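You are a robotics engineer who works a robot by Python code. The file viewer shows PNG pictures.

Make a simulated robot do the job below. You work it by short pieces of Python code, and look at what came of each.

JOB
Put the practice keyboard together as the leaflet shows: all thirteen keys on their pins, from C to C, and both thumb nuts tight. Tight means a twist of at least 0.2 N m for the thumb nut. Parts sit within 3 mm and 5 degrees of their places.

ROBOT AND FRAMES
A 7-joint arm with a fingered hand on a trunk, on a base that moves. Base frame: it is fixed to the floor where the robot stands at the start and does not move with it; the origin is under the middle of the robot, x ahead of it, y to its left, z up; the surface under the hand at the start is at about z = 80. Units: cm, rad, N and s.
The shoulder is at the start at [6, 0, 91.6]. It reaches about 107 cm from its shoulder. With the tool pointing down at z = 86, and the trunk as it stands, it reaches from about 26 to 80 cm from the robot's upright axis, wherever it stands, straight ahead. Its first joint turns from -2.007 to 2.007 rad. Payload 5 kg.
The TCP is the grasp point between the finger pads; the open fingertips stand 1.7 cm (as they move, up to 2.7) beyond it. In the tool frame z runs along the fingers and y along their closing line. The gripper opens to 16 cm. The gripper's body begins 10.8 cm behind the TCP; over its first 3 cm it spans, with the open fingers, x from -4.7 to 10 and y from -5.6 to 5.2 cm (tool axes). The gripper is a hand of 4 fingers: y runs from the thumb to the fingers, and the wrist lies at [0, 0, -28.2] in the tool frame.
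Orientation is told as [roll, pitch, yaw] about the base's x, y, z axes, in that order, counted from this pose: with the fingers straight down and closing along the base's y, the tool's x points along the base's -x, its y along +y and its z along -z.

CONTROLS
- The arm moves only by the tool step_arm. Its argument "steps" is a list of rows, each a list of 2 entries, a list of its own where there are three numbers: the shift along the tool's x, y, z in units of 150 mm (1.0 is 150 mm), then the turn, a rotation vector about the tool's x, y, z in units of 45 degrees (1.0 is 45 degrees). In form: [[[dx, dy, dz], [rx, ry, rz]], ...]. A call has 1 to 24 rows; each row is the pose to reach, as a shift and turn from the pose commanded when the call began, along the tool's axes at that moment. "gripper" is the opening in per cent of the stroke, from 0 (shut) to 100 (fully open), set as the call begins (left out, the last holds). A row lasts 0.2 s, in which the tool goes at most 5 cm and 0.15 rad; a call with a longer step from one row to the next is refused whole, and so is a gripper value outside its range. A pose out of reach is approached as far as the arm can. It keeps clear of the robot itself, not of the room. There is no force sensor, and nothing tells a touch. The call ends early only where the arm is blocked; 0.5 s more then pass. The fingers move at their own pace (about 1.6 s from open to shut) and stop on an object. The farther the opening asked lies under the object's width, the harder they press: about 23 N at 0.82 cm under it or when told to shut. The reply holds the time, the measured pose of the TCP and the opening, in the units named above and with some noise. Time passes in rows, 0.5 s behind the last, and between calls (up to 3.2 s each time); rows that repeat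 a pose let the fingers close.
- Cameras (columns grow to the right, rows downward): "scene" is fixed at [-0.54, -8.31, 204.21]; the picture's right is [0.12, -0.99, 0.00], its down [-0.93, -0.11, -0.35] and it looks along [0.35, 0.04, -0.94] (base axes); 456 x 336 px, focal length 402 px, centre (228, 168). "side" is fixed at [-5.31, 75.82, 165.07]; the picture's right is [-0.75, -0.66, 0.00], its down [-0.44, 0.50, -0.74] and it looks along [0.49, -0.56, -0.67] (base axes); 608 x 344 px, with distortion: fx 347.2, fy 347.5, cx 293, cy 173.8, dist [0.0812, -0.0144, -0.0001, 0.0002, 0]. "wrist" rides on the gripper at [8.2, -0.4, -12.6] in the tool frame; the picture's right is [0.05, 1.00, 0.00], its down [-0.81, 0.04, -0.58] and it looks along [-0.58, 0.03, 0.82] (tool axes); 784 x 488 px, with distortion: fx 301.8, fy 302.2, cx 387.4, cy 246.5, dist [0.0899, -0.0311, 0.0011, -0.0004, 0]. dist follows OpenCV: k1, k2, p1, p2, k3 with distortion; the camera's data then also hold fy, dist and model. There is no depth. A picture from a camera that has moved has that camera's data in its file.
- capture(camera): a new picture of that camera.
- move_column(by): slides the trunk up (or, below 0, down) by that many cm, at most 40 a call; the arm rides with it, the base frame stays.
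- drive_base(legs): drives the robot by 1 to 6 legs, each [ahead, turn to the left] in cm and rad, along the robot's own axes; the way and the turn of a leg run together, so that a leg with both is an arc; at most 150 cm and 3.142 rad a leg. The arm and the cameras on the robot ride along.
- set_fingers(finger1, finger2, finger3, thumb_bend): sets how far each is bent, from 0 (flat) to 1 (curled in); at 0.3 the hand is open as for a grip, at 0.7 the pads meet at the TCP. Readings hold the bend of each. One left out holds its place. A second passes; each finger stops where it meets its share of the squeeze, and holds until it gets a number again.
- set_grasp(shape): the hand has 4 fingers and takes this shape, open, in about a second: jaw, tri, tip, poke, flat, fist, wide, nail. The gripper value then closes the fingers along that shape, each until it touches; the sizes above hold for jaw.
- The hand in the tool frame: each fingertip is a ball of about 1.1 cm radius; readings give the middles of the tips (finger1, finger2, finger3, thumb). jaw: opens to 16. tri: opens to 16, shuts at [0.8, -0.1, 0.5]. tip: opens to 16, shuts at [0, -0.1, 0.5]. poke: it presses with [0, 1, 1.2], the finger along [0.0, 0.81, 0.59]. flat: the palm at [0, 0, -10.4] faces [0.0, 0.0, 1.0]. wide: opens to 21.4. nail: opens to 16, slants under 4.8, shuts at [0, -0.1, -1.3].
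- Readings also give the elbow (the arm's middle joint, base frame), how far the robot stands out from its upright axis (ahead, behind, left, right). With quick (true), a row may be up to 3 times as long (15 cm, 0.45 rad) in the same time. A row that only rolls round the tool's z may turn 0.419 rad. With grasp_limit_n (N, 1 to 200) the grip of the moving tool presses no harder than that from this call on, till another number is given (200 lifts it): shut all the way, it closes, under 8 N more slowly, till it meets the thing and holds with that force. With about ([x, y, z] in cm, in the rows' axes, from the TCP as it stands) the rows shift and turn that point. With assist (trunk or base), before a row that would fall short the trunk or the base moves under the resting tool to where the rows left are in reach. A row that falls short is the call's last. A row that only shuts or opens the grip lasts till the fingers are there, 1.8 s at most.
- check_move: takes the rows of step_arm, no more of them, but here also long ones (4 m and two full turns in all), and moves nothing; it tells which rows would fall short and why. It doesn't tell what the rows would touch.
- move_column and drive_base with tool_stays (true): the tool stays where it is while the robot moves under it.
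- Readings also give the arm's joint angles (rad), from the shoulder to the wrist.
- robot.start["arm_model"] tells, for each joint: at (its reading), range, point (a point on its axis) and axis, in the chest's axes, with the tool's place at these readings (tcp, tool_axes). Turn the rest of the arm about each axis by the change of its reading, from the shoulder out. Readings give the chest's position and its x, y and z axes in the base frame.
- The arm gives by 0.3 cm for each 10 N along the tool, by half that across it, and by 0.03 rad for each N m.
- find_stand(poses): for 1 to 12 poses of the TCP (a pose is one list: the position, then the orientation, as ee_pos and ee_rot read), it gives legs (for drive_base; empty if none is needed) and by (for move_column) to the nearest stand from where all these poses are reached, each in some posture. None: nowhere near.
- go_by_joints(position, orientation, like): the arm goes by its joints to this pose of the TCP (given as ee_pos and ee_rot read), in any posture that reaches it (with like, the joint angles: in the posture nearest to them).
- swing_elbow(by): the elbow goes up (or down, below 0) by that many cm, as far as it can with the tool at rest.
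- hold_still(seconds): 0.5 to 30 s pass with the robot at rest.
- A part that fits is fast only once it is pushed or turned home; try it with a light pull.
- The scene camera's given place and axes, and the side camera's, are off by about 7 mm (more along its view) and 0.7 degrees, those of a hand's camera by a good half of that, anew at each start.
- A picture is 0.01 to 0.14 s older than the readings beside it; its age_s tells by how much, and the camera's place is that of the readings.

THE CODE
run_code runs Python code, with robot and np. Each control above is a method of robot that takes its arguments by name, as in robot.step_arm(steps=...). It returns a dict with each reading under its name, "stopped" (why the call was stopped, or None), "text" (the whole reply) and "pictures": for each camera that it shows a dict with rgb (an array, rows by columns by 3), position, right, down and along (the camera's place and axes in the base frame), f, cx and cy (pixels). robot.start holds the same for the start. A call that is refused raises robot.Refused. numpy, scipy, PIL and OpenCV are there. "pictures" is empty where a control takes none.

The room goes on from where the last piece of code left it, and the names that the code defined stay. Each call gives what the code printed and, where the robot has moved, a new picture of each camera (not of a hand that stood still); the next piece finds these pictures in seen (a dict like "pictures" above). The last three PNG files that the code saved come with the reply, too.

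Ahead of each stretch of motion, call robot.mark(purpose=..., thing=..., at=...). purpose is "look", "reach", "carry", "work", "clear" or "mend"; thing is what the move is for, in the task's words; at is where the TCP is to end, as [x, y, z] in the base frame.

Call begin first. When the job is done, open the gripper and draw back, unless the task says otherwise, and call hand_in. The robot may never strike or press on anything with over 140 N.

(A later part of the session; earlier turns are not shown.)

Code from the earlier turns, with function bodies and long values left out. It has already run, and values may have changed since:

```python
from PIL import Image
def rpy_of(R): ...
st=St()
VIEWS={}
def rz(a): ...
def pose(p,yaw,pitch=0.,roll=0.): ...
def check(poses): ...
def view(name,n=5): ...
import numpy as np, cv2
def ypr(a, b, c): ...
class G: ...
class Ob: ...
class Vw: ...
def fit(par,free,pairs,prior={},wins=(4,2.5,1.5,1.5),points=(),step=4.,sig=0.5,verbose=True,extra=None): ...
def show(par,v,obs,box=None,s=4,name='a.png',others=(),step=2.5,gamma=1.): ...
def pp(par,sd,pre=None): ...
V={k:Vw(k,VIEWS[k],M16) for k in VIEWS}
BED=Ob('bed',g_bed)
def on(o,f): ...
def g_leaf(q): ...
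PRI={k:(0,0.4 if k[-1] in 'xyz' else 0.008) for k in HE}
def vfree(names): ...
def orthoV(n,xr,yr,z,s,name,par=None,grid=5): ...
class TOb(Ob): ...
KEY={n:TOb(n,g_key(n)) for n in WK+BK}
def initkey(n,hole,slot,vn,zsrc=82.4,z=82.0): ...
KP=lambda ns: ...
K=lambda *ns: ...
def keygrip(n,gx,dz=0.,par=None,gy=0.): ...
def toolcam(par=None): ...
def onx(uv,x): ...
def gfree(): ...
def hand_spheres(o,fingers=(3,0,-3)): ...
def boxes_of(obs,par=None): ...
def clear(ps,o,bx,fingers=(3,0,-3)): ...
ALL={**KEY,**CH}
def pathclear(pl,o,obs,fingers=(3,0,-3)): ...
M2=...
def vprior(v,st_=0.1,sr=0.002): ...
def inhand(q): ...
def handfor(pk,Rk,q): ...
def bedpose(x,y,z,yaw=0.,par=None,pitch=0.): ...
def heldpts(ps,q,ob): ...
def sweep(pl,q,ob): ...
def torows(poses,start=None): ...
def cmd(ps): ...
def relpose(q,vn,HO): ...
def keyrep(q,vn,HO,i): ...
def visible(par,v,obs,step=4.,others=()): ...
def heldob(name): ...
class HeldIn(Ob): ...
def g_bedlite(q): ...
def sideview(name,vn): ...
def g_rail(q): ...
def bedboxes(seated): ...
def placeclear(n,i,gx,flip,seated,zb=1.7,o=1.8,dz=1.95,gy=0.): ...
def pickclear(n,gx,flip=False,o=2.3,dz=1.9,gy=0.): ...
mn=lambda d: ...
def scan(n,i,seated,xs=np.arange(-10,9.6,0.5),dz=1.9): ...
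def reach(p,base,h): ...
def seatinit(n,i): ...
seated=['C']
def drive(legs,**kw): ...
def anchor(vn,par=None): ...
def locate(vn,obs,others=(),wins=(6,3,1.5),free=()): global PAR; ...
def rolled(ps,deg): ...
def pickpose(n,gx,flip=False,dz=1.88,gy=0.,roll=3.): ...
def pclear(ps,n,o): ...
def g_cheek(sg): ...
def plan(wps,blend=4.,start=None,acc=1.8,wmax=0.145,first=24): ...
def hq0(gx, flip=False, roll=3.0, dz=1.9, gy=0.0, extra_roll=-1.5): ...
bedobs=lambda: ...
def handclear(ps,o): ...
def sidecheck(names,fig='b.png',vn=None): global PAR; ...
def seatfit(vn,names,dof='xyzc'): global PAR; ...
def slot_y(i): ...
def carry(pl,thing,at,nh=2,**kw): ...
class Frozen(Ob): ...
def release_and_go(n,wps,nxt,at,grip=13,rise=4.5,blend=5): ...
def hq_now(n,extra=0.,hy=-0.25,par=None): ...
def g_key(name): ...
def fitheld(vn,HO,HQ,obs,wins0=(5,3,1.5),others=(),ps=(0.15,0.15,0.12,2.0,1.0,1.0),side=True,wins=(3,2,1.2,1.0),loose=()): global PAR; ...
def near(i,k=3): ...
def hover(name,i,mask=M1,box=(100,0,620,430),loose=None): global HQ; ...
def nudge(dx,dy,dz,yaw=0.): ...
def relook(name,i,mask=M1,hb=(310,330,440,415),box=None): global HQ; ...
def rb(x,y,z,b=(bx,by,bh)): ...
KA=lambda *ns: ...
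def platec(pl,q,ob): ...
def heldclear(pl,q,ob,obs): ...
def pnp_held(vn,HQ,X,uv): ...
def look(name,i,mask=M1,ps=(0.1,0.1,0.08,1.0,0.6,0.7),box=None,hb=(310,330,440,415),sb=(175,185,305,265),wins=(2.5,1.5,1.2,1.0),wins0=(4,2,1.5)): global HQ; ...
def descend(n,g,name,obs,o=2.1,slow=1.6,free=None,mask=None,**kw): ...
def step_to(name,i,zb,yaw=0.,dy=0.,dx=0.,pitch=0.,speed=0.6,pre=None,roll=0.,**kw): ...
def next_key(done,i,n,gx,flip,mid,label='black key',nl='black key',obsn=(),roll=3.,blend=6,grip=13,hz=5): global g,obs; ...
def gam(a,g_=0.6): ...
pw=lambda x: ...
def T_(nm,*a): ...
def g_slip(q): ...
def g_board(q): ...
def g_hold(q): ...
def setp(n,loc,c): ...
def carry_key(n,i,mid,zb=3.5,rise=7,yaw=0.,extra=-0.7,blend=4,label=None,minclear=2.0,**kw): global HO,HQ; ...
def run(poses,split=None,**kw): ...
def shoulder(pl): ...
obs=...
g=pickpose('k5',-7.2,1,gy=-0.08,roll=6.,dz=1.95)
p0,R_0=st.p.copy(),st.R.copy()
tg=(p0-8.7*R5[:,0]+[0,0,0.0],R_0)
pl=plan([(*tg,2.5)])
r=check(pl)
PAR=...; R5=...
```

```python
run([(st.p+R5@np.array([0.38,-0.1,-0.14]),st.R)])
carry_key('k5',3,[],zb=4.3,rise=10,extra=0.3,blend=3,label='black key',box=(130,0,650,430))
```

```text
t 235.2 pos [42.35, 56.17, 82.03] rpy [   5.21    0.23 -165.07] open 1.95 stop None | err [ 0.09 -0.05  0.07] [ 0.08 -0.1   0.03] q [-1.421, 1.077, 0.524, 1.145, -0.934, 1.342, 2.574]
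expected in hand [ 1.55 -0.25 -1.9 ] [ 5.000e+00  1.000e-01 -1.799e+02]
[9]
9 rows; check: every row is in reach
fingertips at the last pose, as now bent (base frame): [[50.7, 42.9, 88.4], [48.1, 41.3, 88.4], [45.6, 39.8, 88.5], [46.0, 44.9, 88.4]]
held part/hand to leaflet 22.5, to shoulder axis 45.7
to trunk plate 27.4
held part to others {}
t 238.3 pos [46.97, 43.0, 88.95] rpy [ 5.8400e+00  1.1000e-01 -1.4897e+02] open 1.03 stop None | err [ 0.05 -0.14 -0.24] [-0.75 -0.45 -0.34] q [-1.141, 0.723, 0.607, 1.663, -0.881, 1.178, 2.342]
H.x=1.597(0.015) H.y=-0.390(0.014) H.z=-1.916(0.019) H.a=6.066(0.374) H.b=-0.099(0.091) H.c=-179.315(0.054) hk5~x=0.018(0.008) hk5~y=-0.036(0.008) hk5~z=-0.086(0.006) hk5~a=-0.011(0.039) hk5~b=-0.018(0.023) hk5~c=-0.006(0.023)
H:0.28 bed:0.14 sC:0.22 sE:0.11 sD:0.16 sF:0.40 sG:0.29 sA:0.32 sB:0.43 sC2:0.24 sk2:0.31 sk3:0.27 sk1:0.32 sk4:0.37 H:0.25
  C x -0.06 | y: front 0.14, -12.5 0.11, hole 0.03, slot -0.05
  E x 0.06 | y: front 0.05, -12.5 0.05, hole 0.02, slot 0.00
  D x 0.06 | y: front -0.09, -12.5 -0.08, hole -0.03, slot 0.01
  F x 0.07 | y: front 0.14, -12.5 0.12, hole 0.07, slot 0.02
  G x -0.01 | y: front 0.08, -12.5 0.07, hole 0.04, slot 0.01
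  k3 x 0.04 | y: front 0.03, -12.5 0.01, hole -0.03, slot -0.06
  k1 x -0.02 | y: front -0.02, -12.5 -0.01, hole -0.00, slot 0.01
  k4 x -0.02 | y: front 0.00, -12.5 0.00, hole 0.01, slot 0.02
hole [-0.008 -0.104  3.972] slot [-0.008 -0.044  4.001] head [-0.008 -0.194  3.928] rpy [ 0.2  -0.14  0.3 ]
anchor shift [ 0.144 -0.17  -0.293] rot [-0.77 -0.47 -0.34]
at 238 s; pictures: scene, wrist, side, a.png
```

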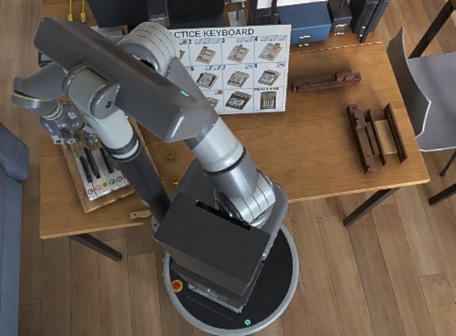

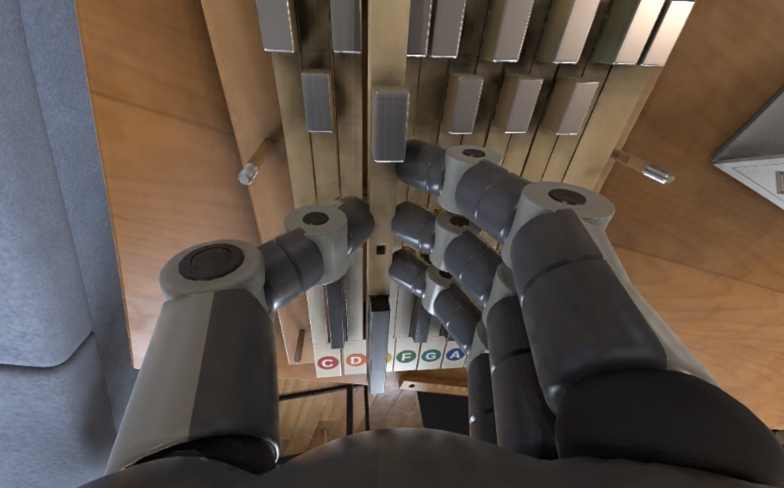

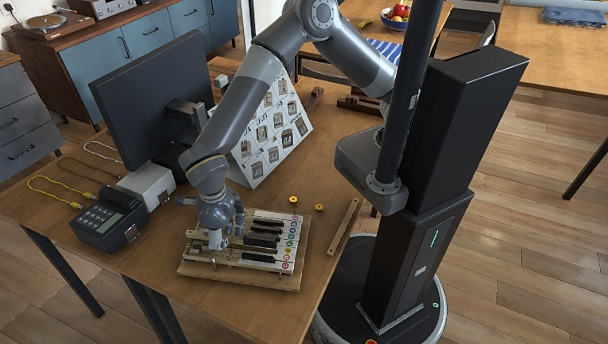

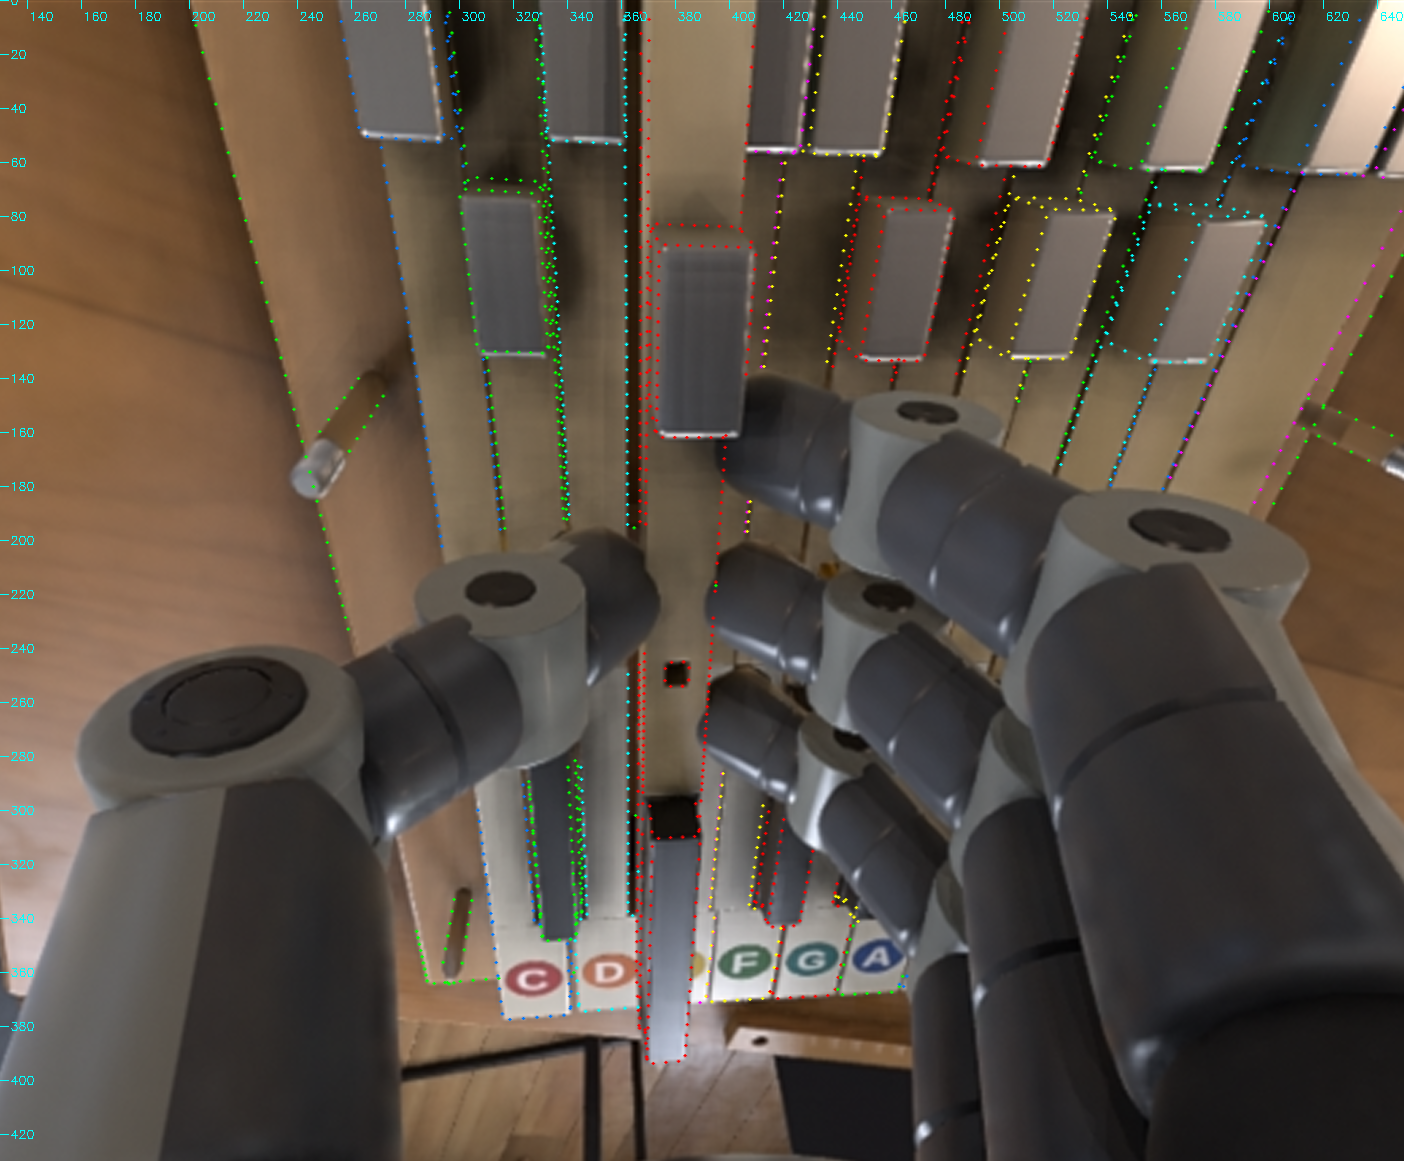

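```python
step_to('sk51',3,2.6,yaw=0.0,dx=0.07,dy=0.0,speed=0.6,pre=3.65,hb=(330,20,440,105),sb=(170,205,300,285),ps=(0.1,0.05,0.08,0.6,1.2,0.4))
```

```text
hand clearance {'pins': (0.91, 'T'), 'D': (0.88, 'T'), 'k1': (0.75, '1'), 'k4': (0.95, 'T')}
t 239.3 pos [47.05, 43.13, 87.52] rpy [ 5.8400e+00  1.1000e-01 -1.4908e+02] open 1.03 stop None | err [-0.03  0.03  0.  ] [ 0.26 -0.01  0.18] q [-1.152, 0.747, 0.595, 1.66, -0.888, 1.155, 2.36]
H.x=1.606(0.013) H.y=-0.393(0.012) H.z=-1.927(0.017) H.a=6.194(0.315) H.b=-0.059(0.084) H.c=-179.324(0.057) sk51~x=0.016(0.004) sk51~y=0.052(0.004) sk51~z=-0.030(0.004) sk51~a=-0.003(0.025) sk51~b=0.008(0.019) sk51~c=-0.003(0.015)
H:0.36 bed:0.13 sC:0.22 sE:0.14 sD:0.31 sF:0.39 sG:0.30 sA:0.41 sB:0.47 sC2:0.27 sk2:0.35 sk3:0.38 sk1:0.36 sk4:0.35 H:0.23
  E x 0.06 | y: front 0.05, -12.5 0.04, hole 0.02, slot 0.01
  D x 0.06 | y: front -0.10, -12.5 -0.08, hole -0.04, slot 0.01
  F x 0.06 | y: front 0.14, -12.5 0.12, hole 0.08, slot 0.03
  k4 x -0.02 | y: front 0.02, -12.5 0.02, hole 0.01, slot 0.01
hole [0.18  0.069 2.552] slot [0.18  0.114 2.579] head [1.810e-01 2.000e-03 2.512e+00] rpy [ 0.33 -0.13  0.22]
anchor shift [ 0.063  0.117 -0.032] rot [ 0.26 -0.04  0.23]
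at 239 s; pictures: scene, wrist, side, a.png
```

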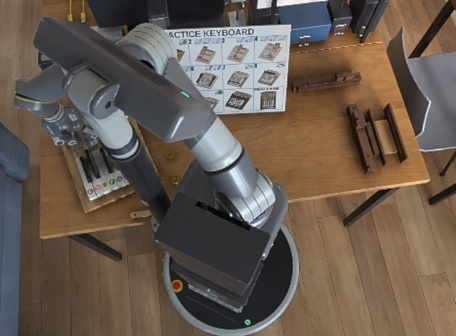

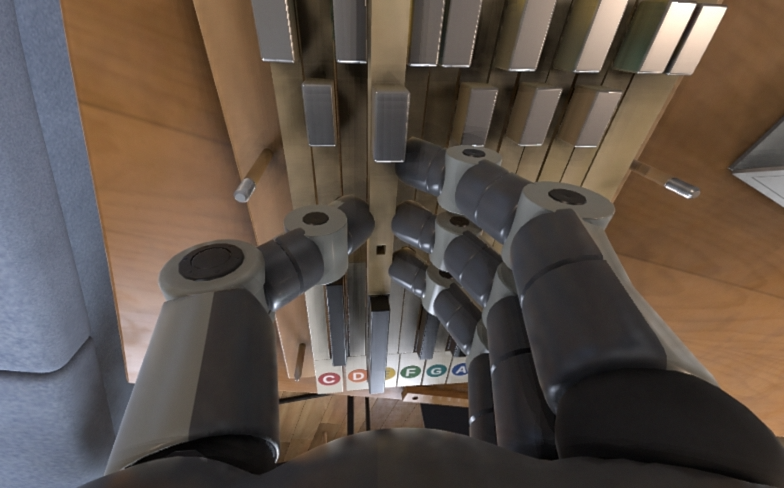

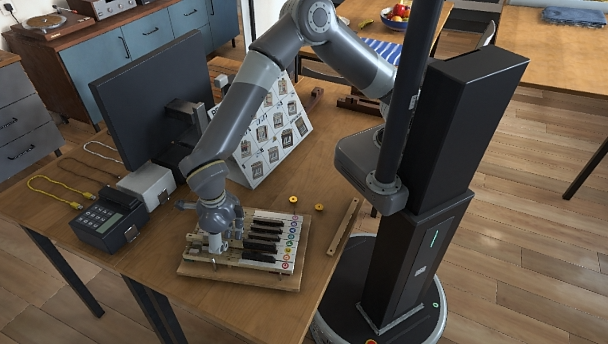

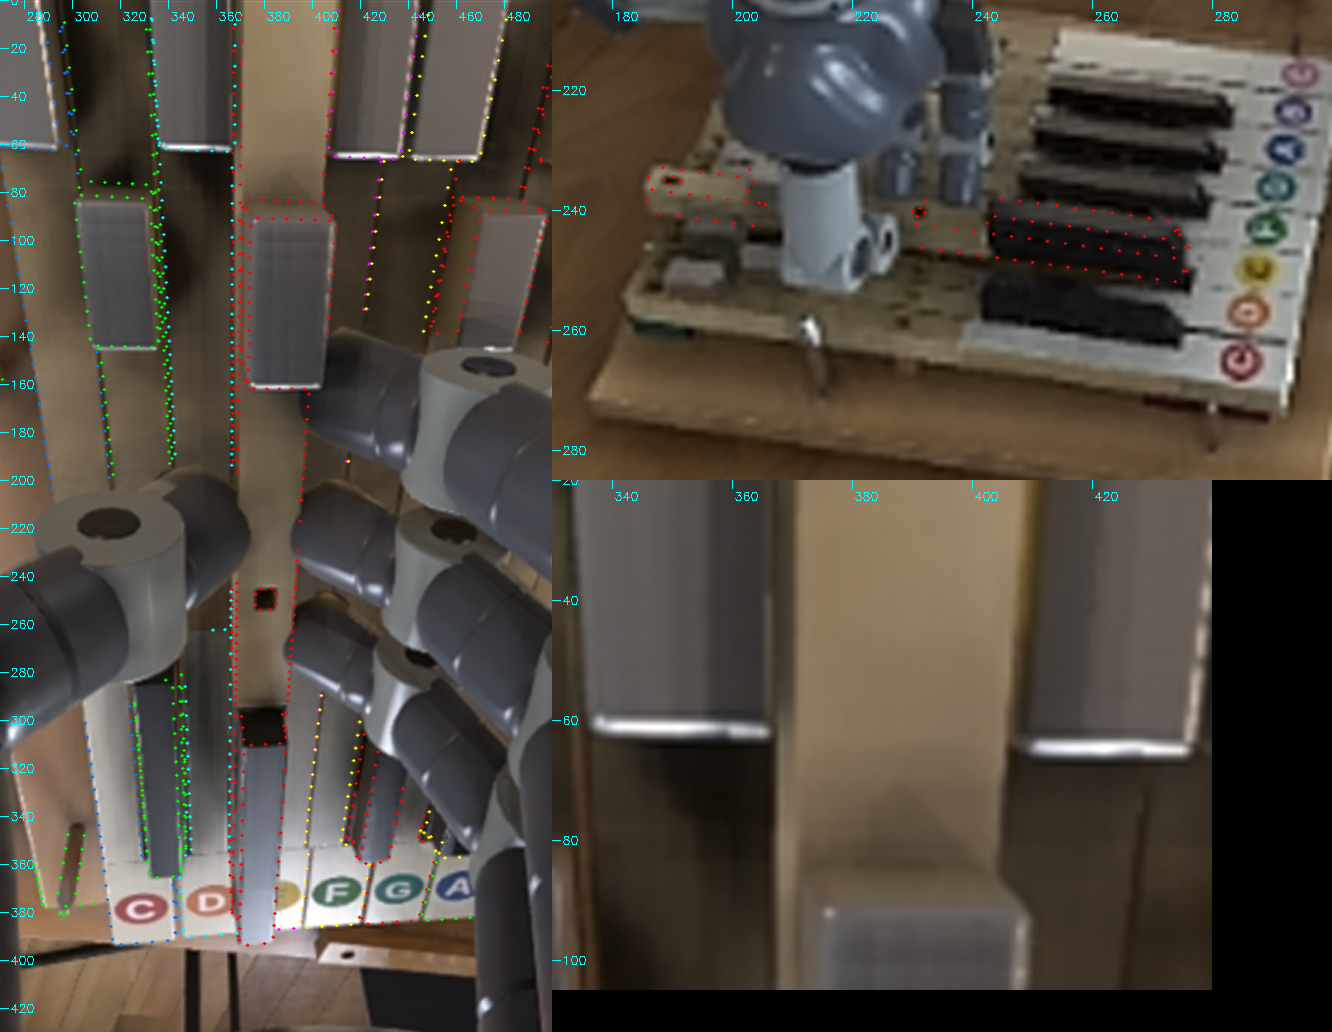

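```python
robot.mark(purpose='carry',thing='black key',at=list(map(float,st.p-[0,0,0.75])))
step_to('sk52',3,1.83,yaw=0.05,dx=0.06,dy=-0.01,speed=0.4,pre=2.52,hb=(330,20,440,105),sb=(170,205,300,285),ps=(0.1,0.05,0.08,0.6,1.2,0.4))
```

```text
hand clearance {'pins': (0.46, 'T'), 'E': (0.51, '3'), 'D': (0.12, 'T'), 'F': (0.52, '1'), 'k1': (0.28, '1'), 'k4': (0.23, 'T')}
t 240.2 pos [47.09, 42.97, 86.95] rpy [ 6.3600e+00 -6.0000e-02 -1.4931e+02] open 1.04 stop None | err [ 0.01 -0.12  0.19] [-0.18 -0.02 -0.11] q [-1.159, 0.757, 0.586, 1.66, -0.89, 1.152, 2.372]
H.x=1.581(0.013) H.y=-0.409(0.013) H.z=-1.883(0.017) H.a=6.324(0.332) H.b=-0.112(0.083) H.c=-179.060(0.070) sk52~x=-0.011(0.004) sk52~y=0.049(0.004) sk52~z=-0.055(0.004) sk52~a=0.067(0.031) sk52~b=0.008(0.022) sk52~c=0.014(0.015)
H:0.42 bed:0.17 sC:0.20 sE:0.13 sD:0.35 sF:0.38 sG:0.31 sA:0.42 sB:0.44 sC2:0.34 sk2:0.14 sk3:0.35 sk1:0.35 sk4:0.40 H:0.21
  E x 0.06 | y: front 0.08, -12.5 0.07, hole 0.02, slot -0.02
  D x 0.06 | y: front -0.09, -12.5 -0.07, hole -0.03, slot 0.02
  F x 0.07 | y: front 0.17, -12.5 0.15, hole 0.09, slot 0.04
  k4 x -0.03 | y: front 0.02, -12.5 0.02, hole 0.01, slot 0.01
hole [ 0.052 -0.016  2.006] slot [0.052 0.006 2.001] head [ 0.052 -0.048  2.013] rpy [0.02 0.02 0.11]
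anchor shift [-0.013 -0.041  0.132] rot [-0.12 -0.02 -0.21]
at 240 s; pictures: scene, wrist, side, a.png
```

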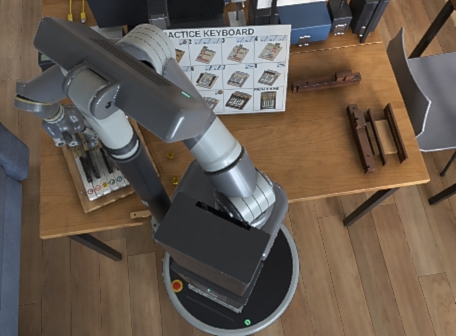

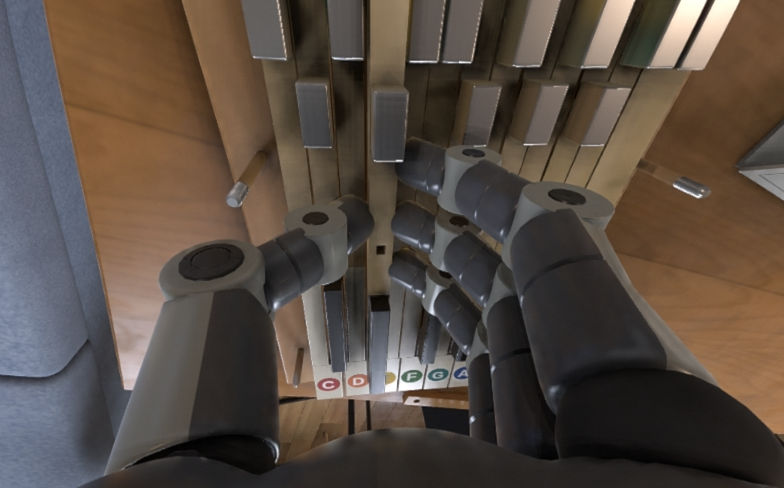

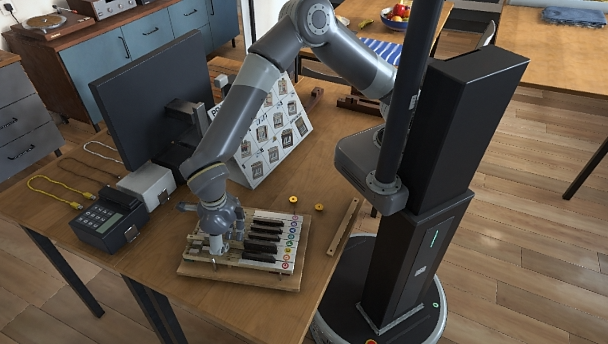

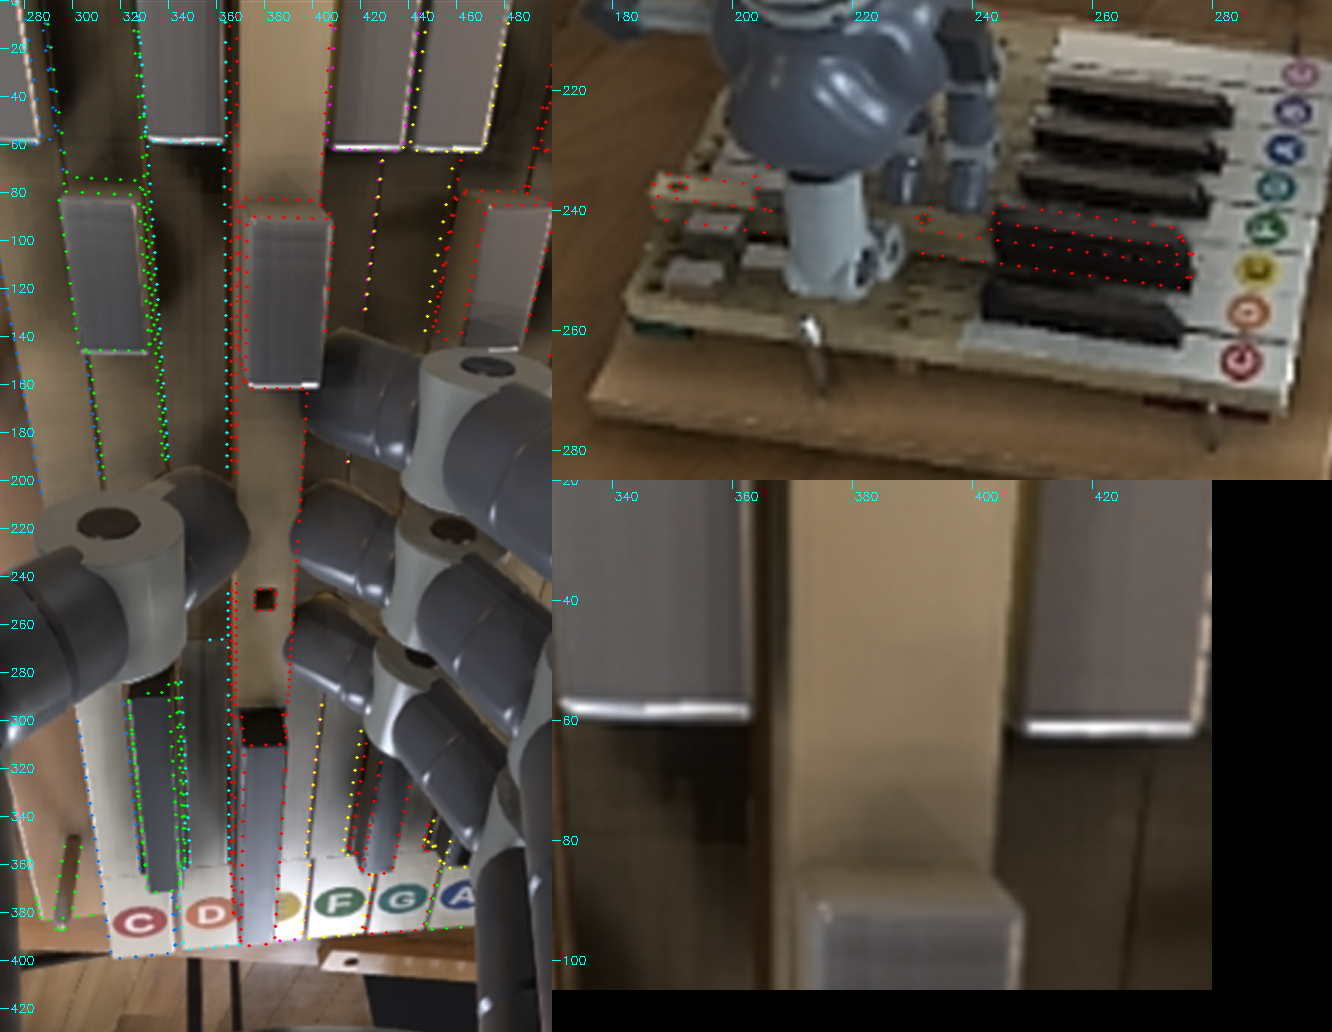

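```python
def partpose(n,gx,flip,dz,gy=0.,roll=3.):
    p,R=ALL[n].T(PAR);ps=pose(p+R@np.array([gx,gy,0])+[0,0,dz],np.degrees(PAR[n+'.c']))
    if flip: ps=(ps[0],rz(np.pi)@ps[1])
    return rolled(ps,roll)
g=partpose('cR',-8.4,1,3.8,gy=-0.2,roll=2.5);print(g[0],pclear(g,'cR',3.7))
hv=(g[0]+[0,0,6],g[1])
wps=[pose([55,20,93],-152,0,4),pose([61,-8,93],-158,0,3),(hv[0]+[0,3,2],hv[1]),(*hv,2.5)]
pl=plan([(st.p+[0,0,4.5],st.R)]+wps,blend=8,first=23)
if shoulder(pl)>31.3:
  r=release_and_go('black key',wps,'right cheek',g[0],blend=8)
  if r is not None:
    seated.append('k5');seatinit('k5',3)
    sidecheck(['k5','k4','C','D','E'])
    view('pcR',4);V['pcR']=Vw('pcR',VIEWS['pcR'],M2)
    obs=KA('cR','slip','board','hold')
    locate('pcR',obs,free=['cR'])
    show(PAR,V['pcR'],obs,(0,0,784,488),1.7,'a.png',step=4)
```

```text
[ 61.39770131 -46.30355985  83.77967482] {'slip': (0.73, '1')}
shoulder-wrist 34.9..58.5
26 rows; check: every row is in reach
fingertips at the last pose, as now bent (base frame): [[64.8, -46.6, 89.1], [61.9, -47.4, 89.1], [59.0, -48.2, 89.2], [61.1, -44.5, 89.3]]
t 241.5 pos [46.98, 43.13, 86.89] rpy [ 6.4200e+00 -1.1000e-01 -1.4954e+02] open 2.44 stop None | err [-0.09  0.08 -0.04] [-0.14  0.02 -0.13] q [-1.161, 0.757, 0.586, 1.66, -0.89, 1.152, 2.374]
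t 244.7 pos [59.37, -0.11, 92.9] rpy [   3.27   -0.4  -156.25] open 2.14 stop None | err [ 0.05  0.06 -0.1 ] [-0.15  0.38  0.08] q [-0.157, 0.084, 0.525, 2.409, -0.361, 0.777, 1.419]
t 247.7 pos [61.57, -46.33, 89.71] rpy [   2.46    0.29 -165.07] open 2.14 stop None | err [ 0.17 -0.03 -0.07] [ 0.11 -0.27  0.12] q [0.59, 0.454, 0.15, 1.963, -0.34, 0.81, 0.4]
k5 height at head 0.14, balance -0.12, rear -0.33
k4 height at head -0.01, balance -0.05, rear -0.07
C height at head -0.13, balance -0.02, rear 0.07
D height at head -0.04, balance -0.02, rear -0.00
E height at head -1.17, balance -0.61, rear -0.17
  pcR/cR n=189 med 0.22 in0.5 0.80;  pcR/slip n=59 med 0.27 in0.5 0.78;  pcR/board n=59 med 0.29 in0.5 0.83;  pcR/hold n=34 med 0.13 in0.5 0.82;
moved {'cR.x': -0.01, 'cR.y': 0.03, 'cR.c': 0.0}
pcR~x=-0.006(0.013) pcR~y=0.012(0.016) pcR~z=-0.091(0.017) pcR~a=0.001(0.094) pcR~b=0.048(0.060) pcR~c=-0.021(0.065)
anchor shift [ 0.158  0.002 -0.154] rot [ 0.19 -0.16  0.09]
at 248 s; pictures: scene, wrist, side, b.png, a.png
```

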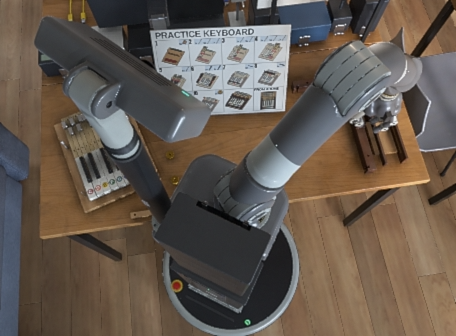

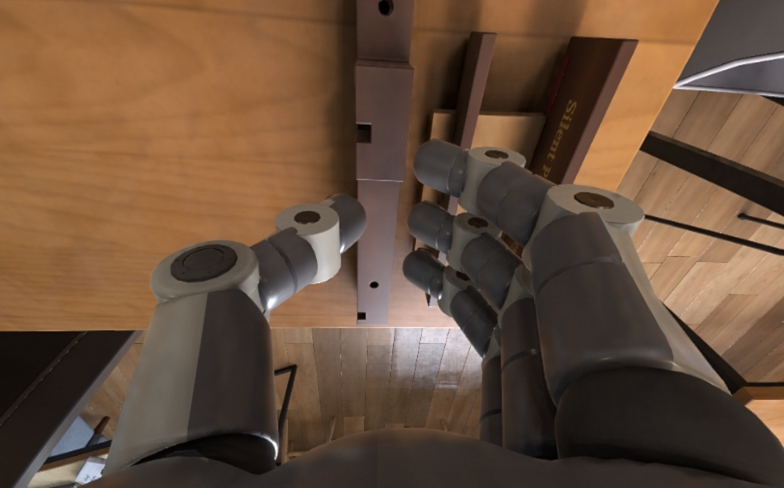

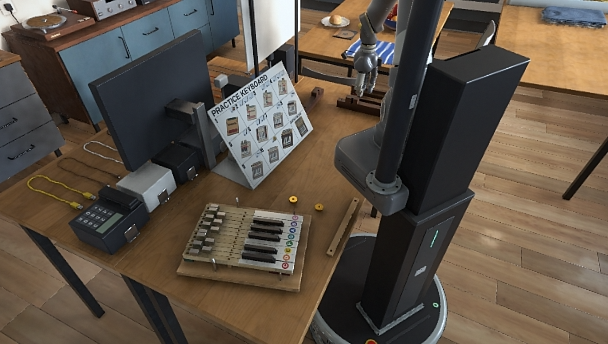

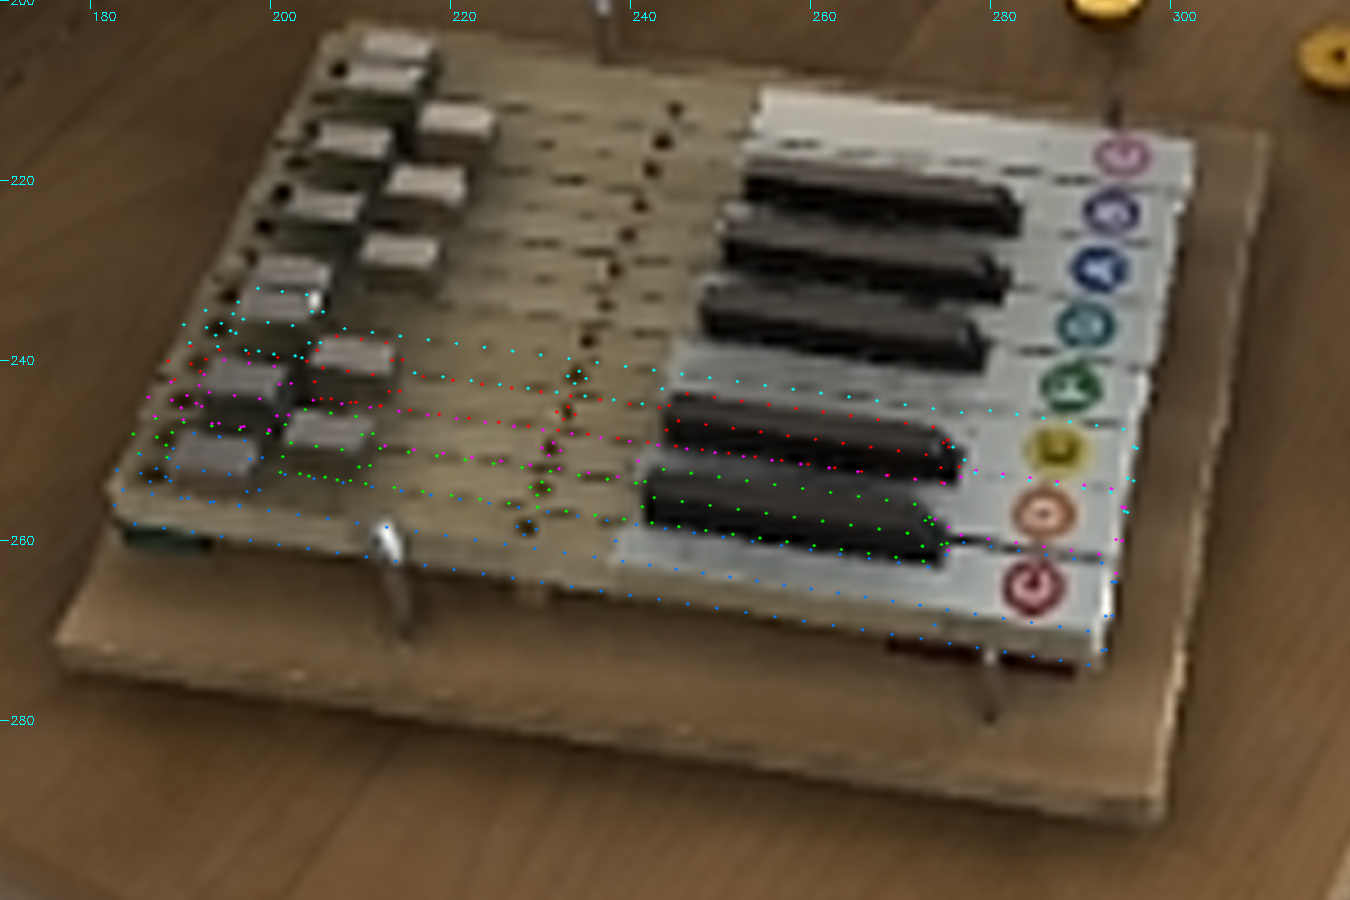

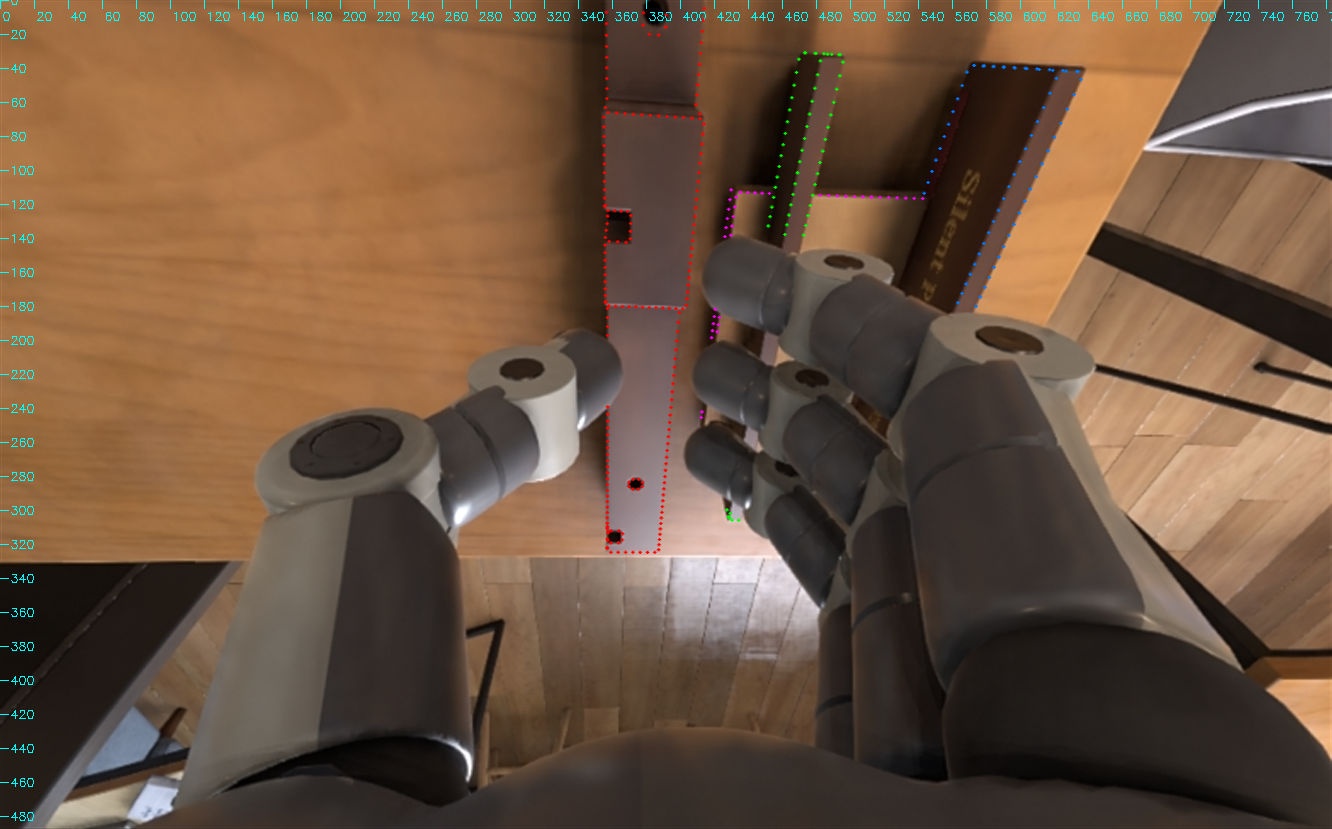

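```python
q=dict(PAR)
for k in('c_x0','c_x1','c_a0','c_a1','c_b0','c_b1','c_n0','c_n1','c_px'): q[k]-=0.2
for n in('cR','cL'):
    q[n+'.x']+=0.2*np.cos(q[n+'.c']);q[n+'.y']+=0.2*np.sin(q[n+'.c'])
cv=[('pcR',['cR','slip','board','hold']),('pE0',['cR','cL','slip','board','hold']),('pC',['cR','slip','board','hold']),('gC',['cR','slip','hold']),('hC1',['cR','slip','board','hold']),('pk1',['cR','slip','board']),('gk1',['cR','slip']),('pE',['cL']),('gE',['cL']),('pB',['cL']),('gB',['cL']),('pk4',['cL','slip','board']),('gk4',['cL','slip','board']),('gk4b',['cL','slip','board'])]
sh=[k for k in PAR if k.startswith('c_')]+['s_L','s_t','s_h','n_L','n_t','n_h']
fr=sh+KP(['cR','cL','slip','board','hold'])+['slip.z','board.z']
pr={k:(q[k],0.01 if k[-2:]=='.c' else 0.2) for k in fr}
vf=vfree([n for n,_ in cv])
q,sd=fit(q,fr+vf,[(V[n],KA(*o),[]) for n,o in cv],{**PRI,**pr},wins=(4,2.5,1.5,1.2),step=3,verbose=False)
pp(q,sd,('c_','cR','cL','s_','n_','slip','board'))
ims=[show(q,V[n],KA(*o),b,s_,None,gamma=0.6,step=3) for n,o,b,s_ in(('pcR',['cR'],(340,0,430,75),7),('gk4b',['cL'],(470,0,650,150),3.5),('pE0',['cR'],(410,90,500,165),7),('gE',['cL'],(180,100,315,213),4.65))]
Hh=min(i.shape[0] for i in ims);W=min(i.shape[1] for i in ims);ims=[i[:Hh,:W] for i in ims]
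Image.fromarray(np.vstack([np.hstack(ims[:2]),np.hstack(ims[2:])])).save('a.png')
```

```text
c_yi=1.369(0.003) c_yo=1.361(0.004) c_gd=0.792(0.006) c_H=3.821(0.016) c_H2=5.812(0.015) c_x0=-22.587(0.026) c_x1=1.566(0.006) c_a0=-21.942(0.029) c_a1=-21.018(0.028) c_b0=-7.769(0.010) c_b1=-2.235(0.006) c_n0=-5.653(0.011) c_n1=-4.714(0.008) c_nz=3.453(0.037) c_r=0.364(0.002) c_px=-17.764(0.016) c_H3=3.308(0.016) s_L=20.313(0.021) s_t=0.698(0.003) s_h=2.527(0.015) n_L=20.364(0.021) n_t=0.717(0.004) n_h=4.734(0.015) cR.x=69.601(0.027) cR.y=-43.903(0.027) cR.c=14.843(0.044) cL.x=82.540(0.029) cL.y=-44.836(0.028) cL.c=-74.052(0.059) slip.x=60.481(0.029) slip.y=-52.004(0.029) slip.c=14.891(0.044) board.x=62.012(0.029) board.y=-57.828(0.036) board.c=14.963(0.058) slip.z=0.393(0.024) board.z=0.347(0.032)
at 248 s; pictures: a.png
```

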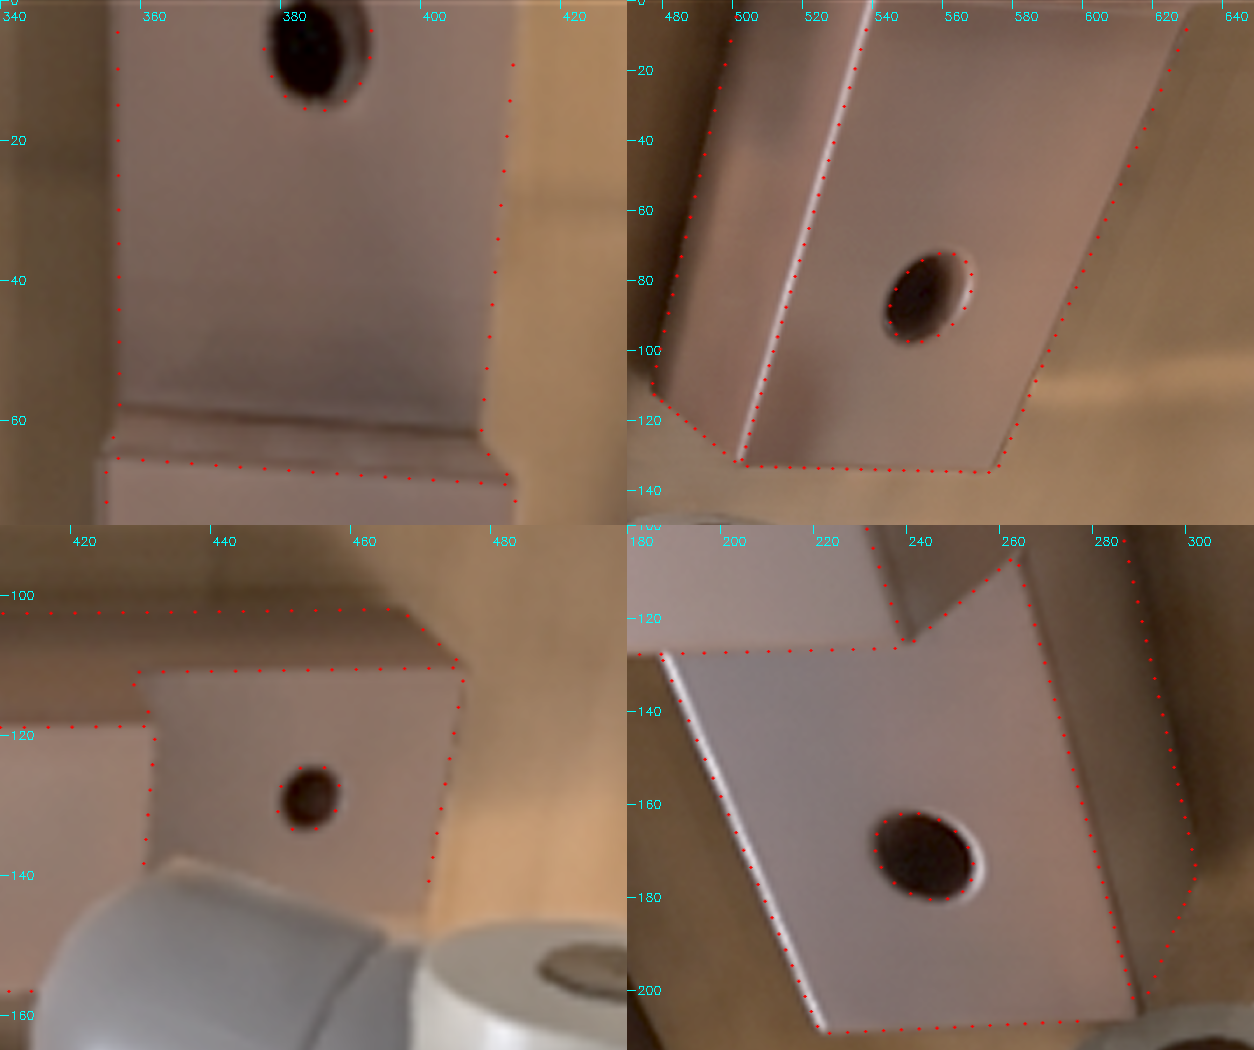

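```python
PAR=q;anchor('pcR')
def around(vn,X,r=22,s=7,obs=None):
    uv=np.ravel(V[vn].cam(PAR).proj(np.array(X)));u,v_=int(np.clip(uv[0],r,784-r)),int(np.clip(uv[1],r,488-r))
    return show(PAR,V[vn],obs or [BED],(u-r,v_-r,u+r,v_+r),s,None,step=4,gamma=0.7)
pb,Rb=BED.T(PAR);W_=lambda x,y,z:pb+Rb@np.array([x,y,z])
sx,y0,y1,gx_=PAR['b_sx'],PAR['b_sy0'],PAR['b_sy1'],PAR['b_gx']
rows=[[around(n,W_(sx,y1,3.6)) for n in('sk42','hk5','hG','hB')],[around(n,W_(sx,y0,3.6)) for n in('sC3','hk3','sk52','hk4b')],[around(n,W_(gx_,y1,1.2)) for n in('sk42','hk5')]+[around(n,W_(gx_,y0,1.2)) for n in('hA','sk22')]]
Image.fromarray(np.vstack([np.hstack(r_) for r_ in rows])).save('a.png')
```

```text
anchor shift [-0.055 -0.022 -0.009] rot [0.06 0.08 0.08]
at 248 s; pictures: a.png
```

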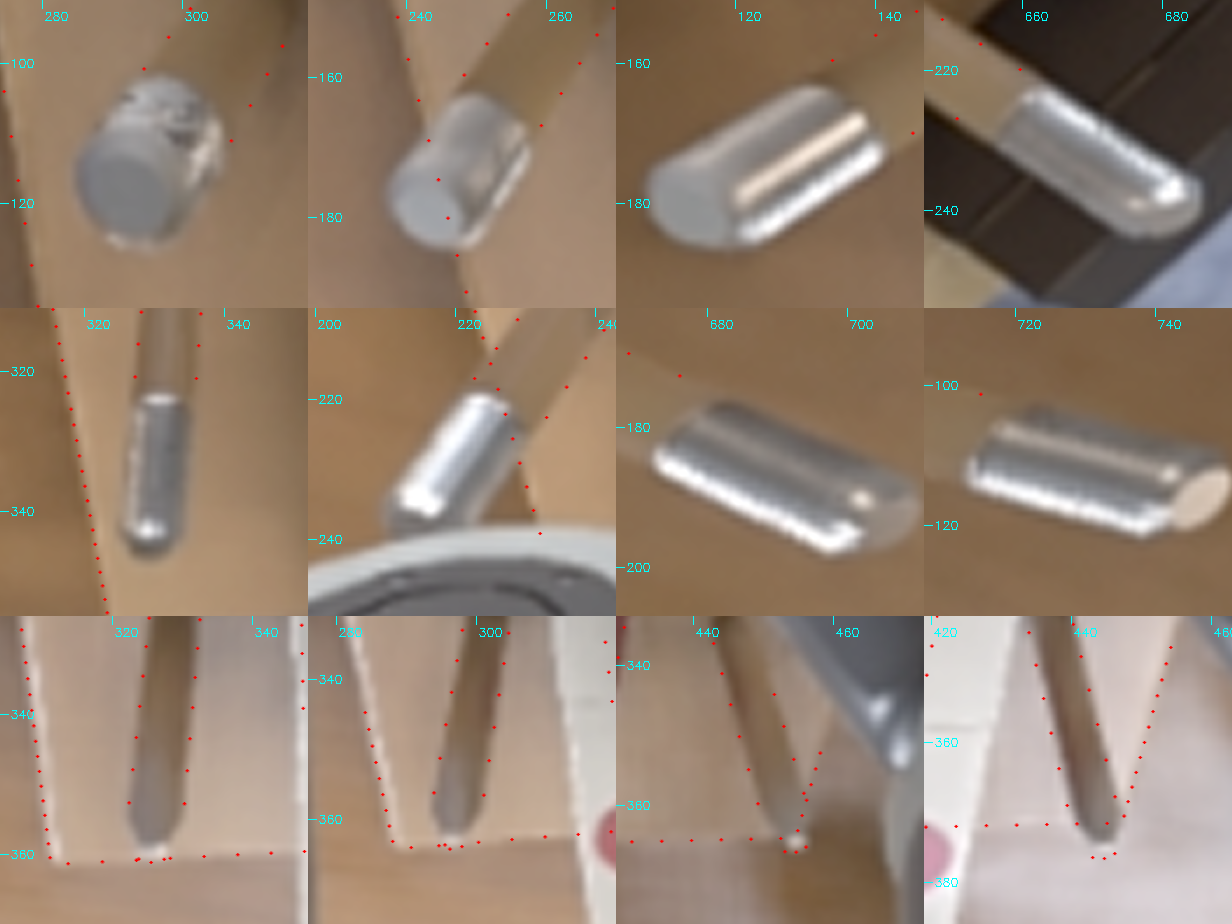

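```python
def g_studs(q):
    g=G()
    for s_ in '01':
        x,y=q['u_x'+s_],q['u_y'+s_]
        g.pin(x,y,q['u_h']-1.15,q['u_h']-0.05,q['u_r'],ch=0,tip=False,w=1.);g.circle(x,y,q['u_h']-0.02,q['u_r']-0.01,1.0,12)
        g.pin(q['u_gx'+s_],q['u_gy'+s_],-q['b_h'],q['u_gh'],q['u_gr'],ch=0,w=0.7)
    return g
STUD=Ob('stud',g_studs,parent=BED)
PAR.update(u_x0=sx,u_x1=sx,u_y0=y0,u_y1=y1,u_h=4.43,u_r=0.3,u_gx0=gx_,u_gx1=gx_,u_gy0=y0,u_gy1=y1,u_gh=2.15,u_gr=0.29)
vs=['sk42','sk41','hk4b','hk5','sk51','sk52','hG','sG1','hB','sB1','sC3','sC2','hC2','hk3','sk31','hk1','sk13','hA','sA1','hk2','sk21','sk22','pA']
fr=[k for k in PAR if k.startswith('u_')];pr={k:(PAR[k],0.1) for k in fr}
q,sd=fit(PAR,fr,[(V[n],[STUD],[]) for n in vs],pr,wins=(3,2,1.5,1.2),step=2,verbose=False);pp(q,sd,'u_')
PAR=q
rows=[[around(n,W_(sx,y1,3.6),obs=[STUD]) for n in('sk42','hk5','hG','hB')],[around(n,W_(sx,y0,3.6),obs=[STUD]) for n in('sC3','hk3','sk52','hk4b')],[around(n,W_(gx_,y1,1.2),obs=[STUD]) for n in('sk42','hk5')]+[around(n,W_(gx_,y0,1.2),obs=[STUD]) for n in('hA','sk22')]]
Image.fromarray(np.vstack([np.hstack(r_) for r_ in rows])).save('a.png')
```

```text
u_x0=3.292(0.004) u_x1=3.282(0.003) u_y0=-19.602(0.006) u_y1=2.168(0.005) u_h=4.399(0.005) u_r=0.287(0.002) u_gx0=-14.498(0.056) u_gx1=-14.505(0.050) u_gy0=-19.634(0.019) u_gy1=2.185(0.009) u_gh=2.034(0.035) u_gr=0.287(0.004)
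at 248 s; pictures: a.png
```

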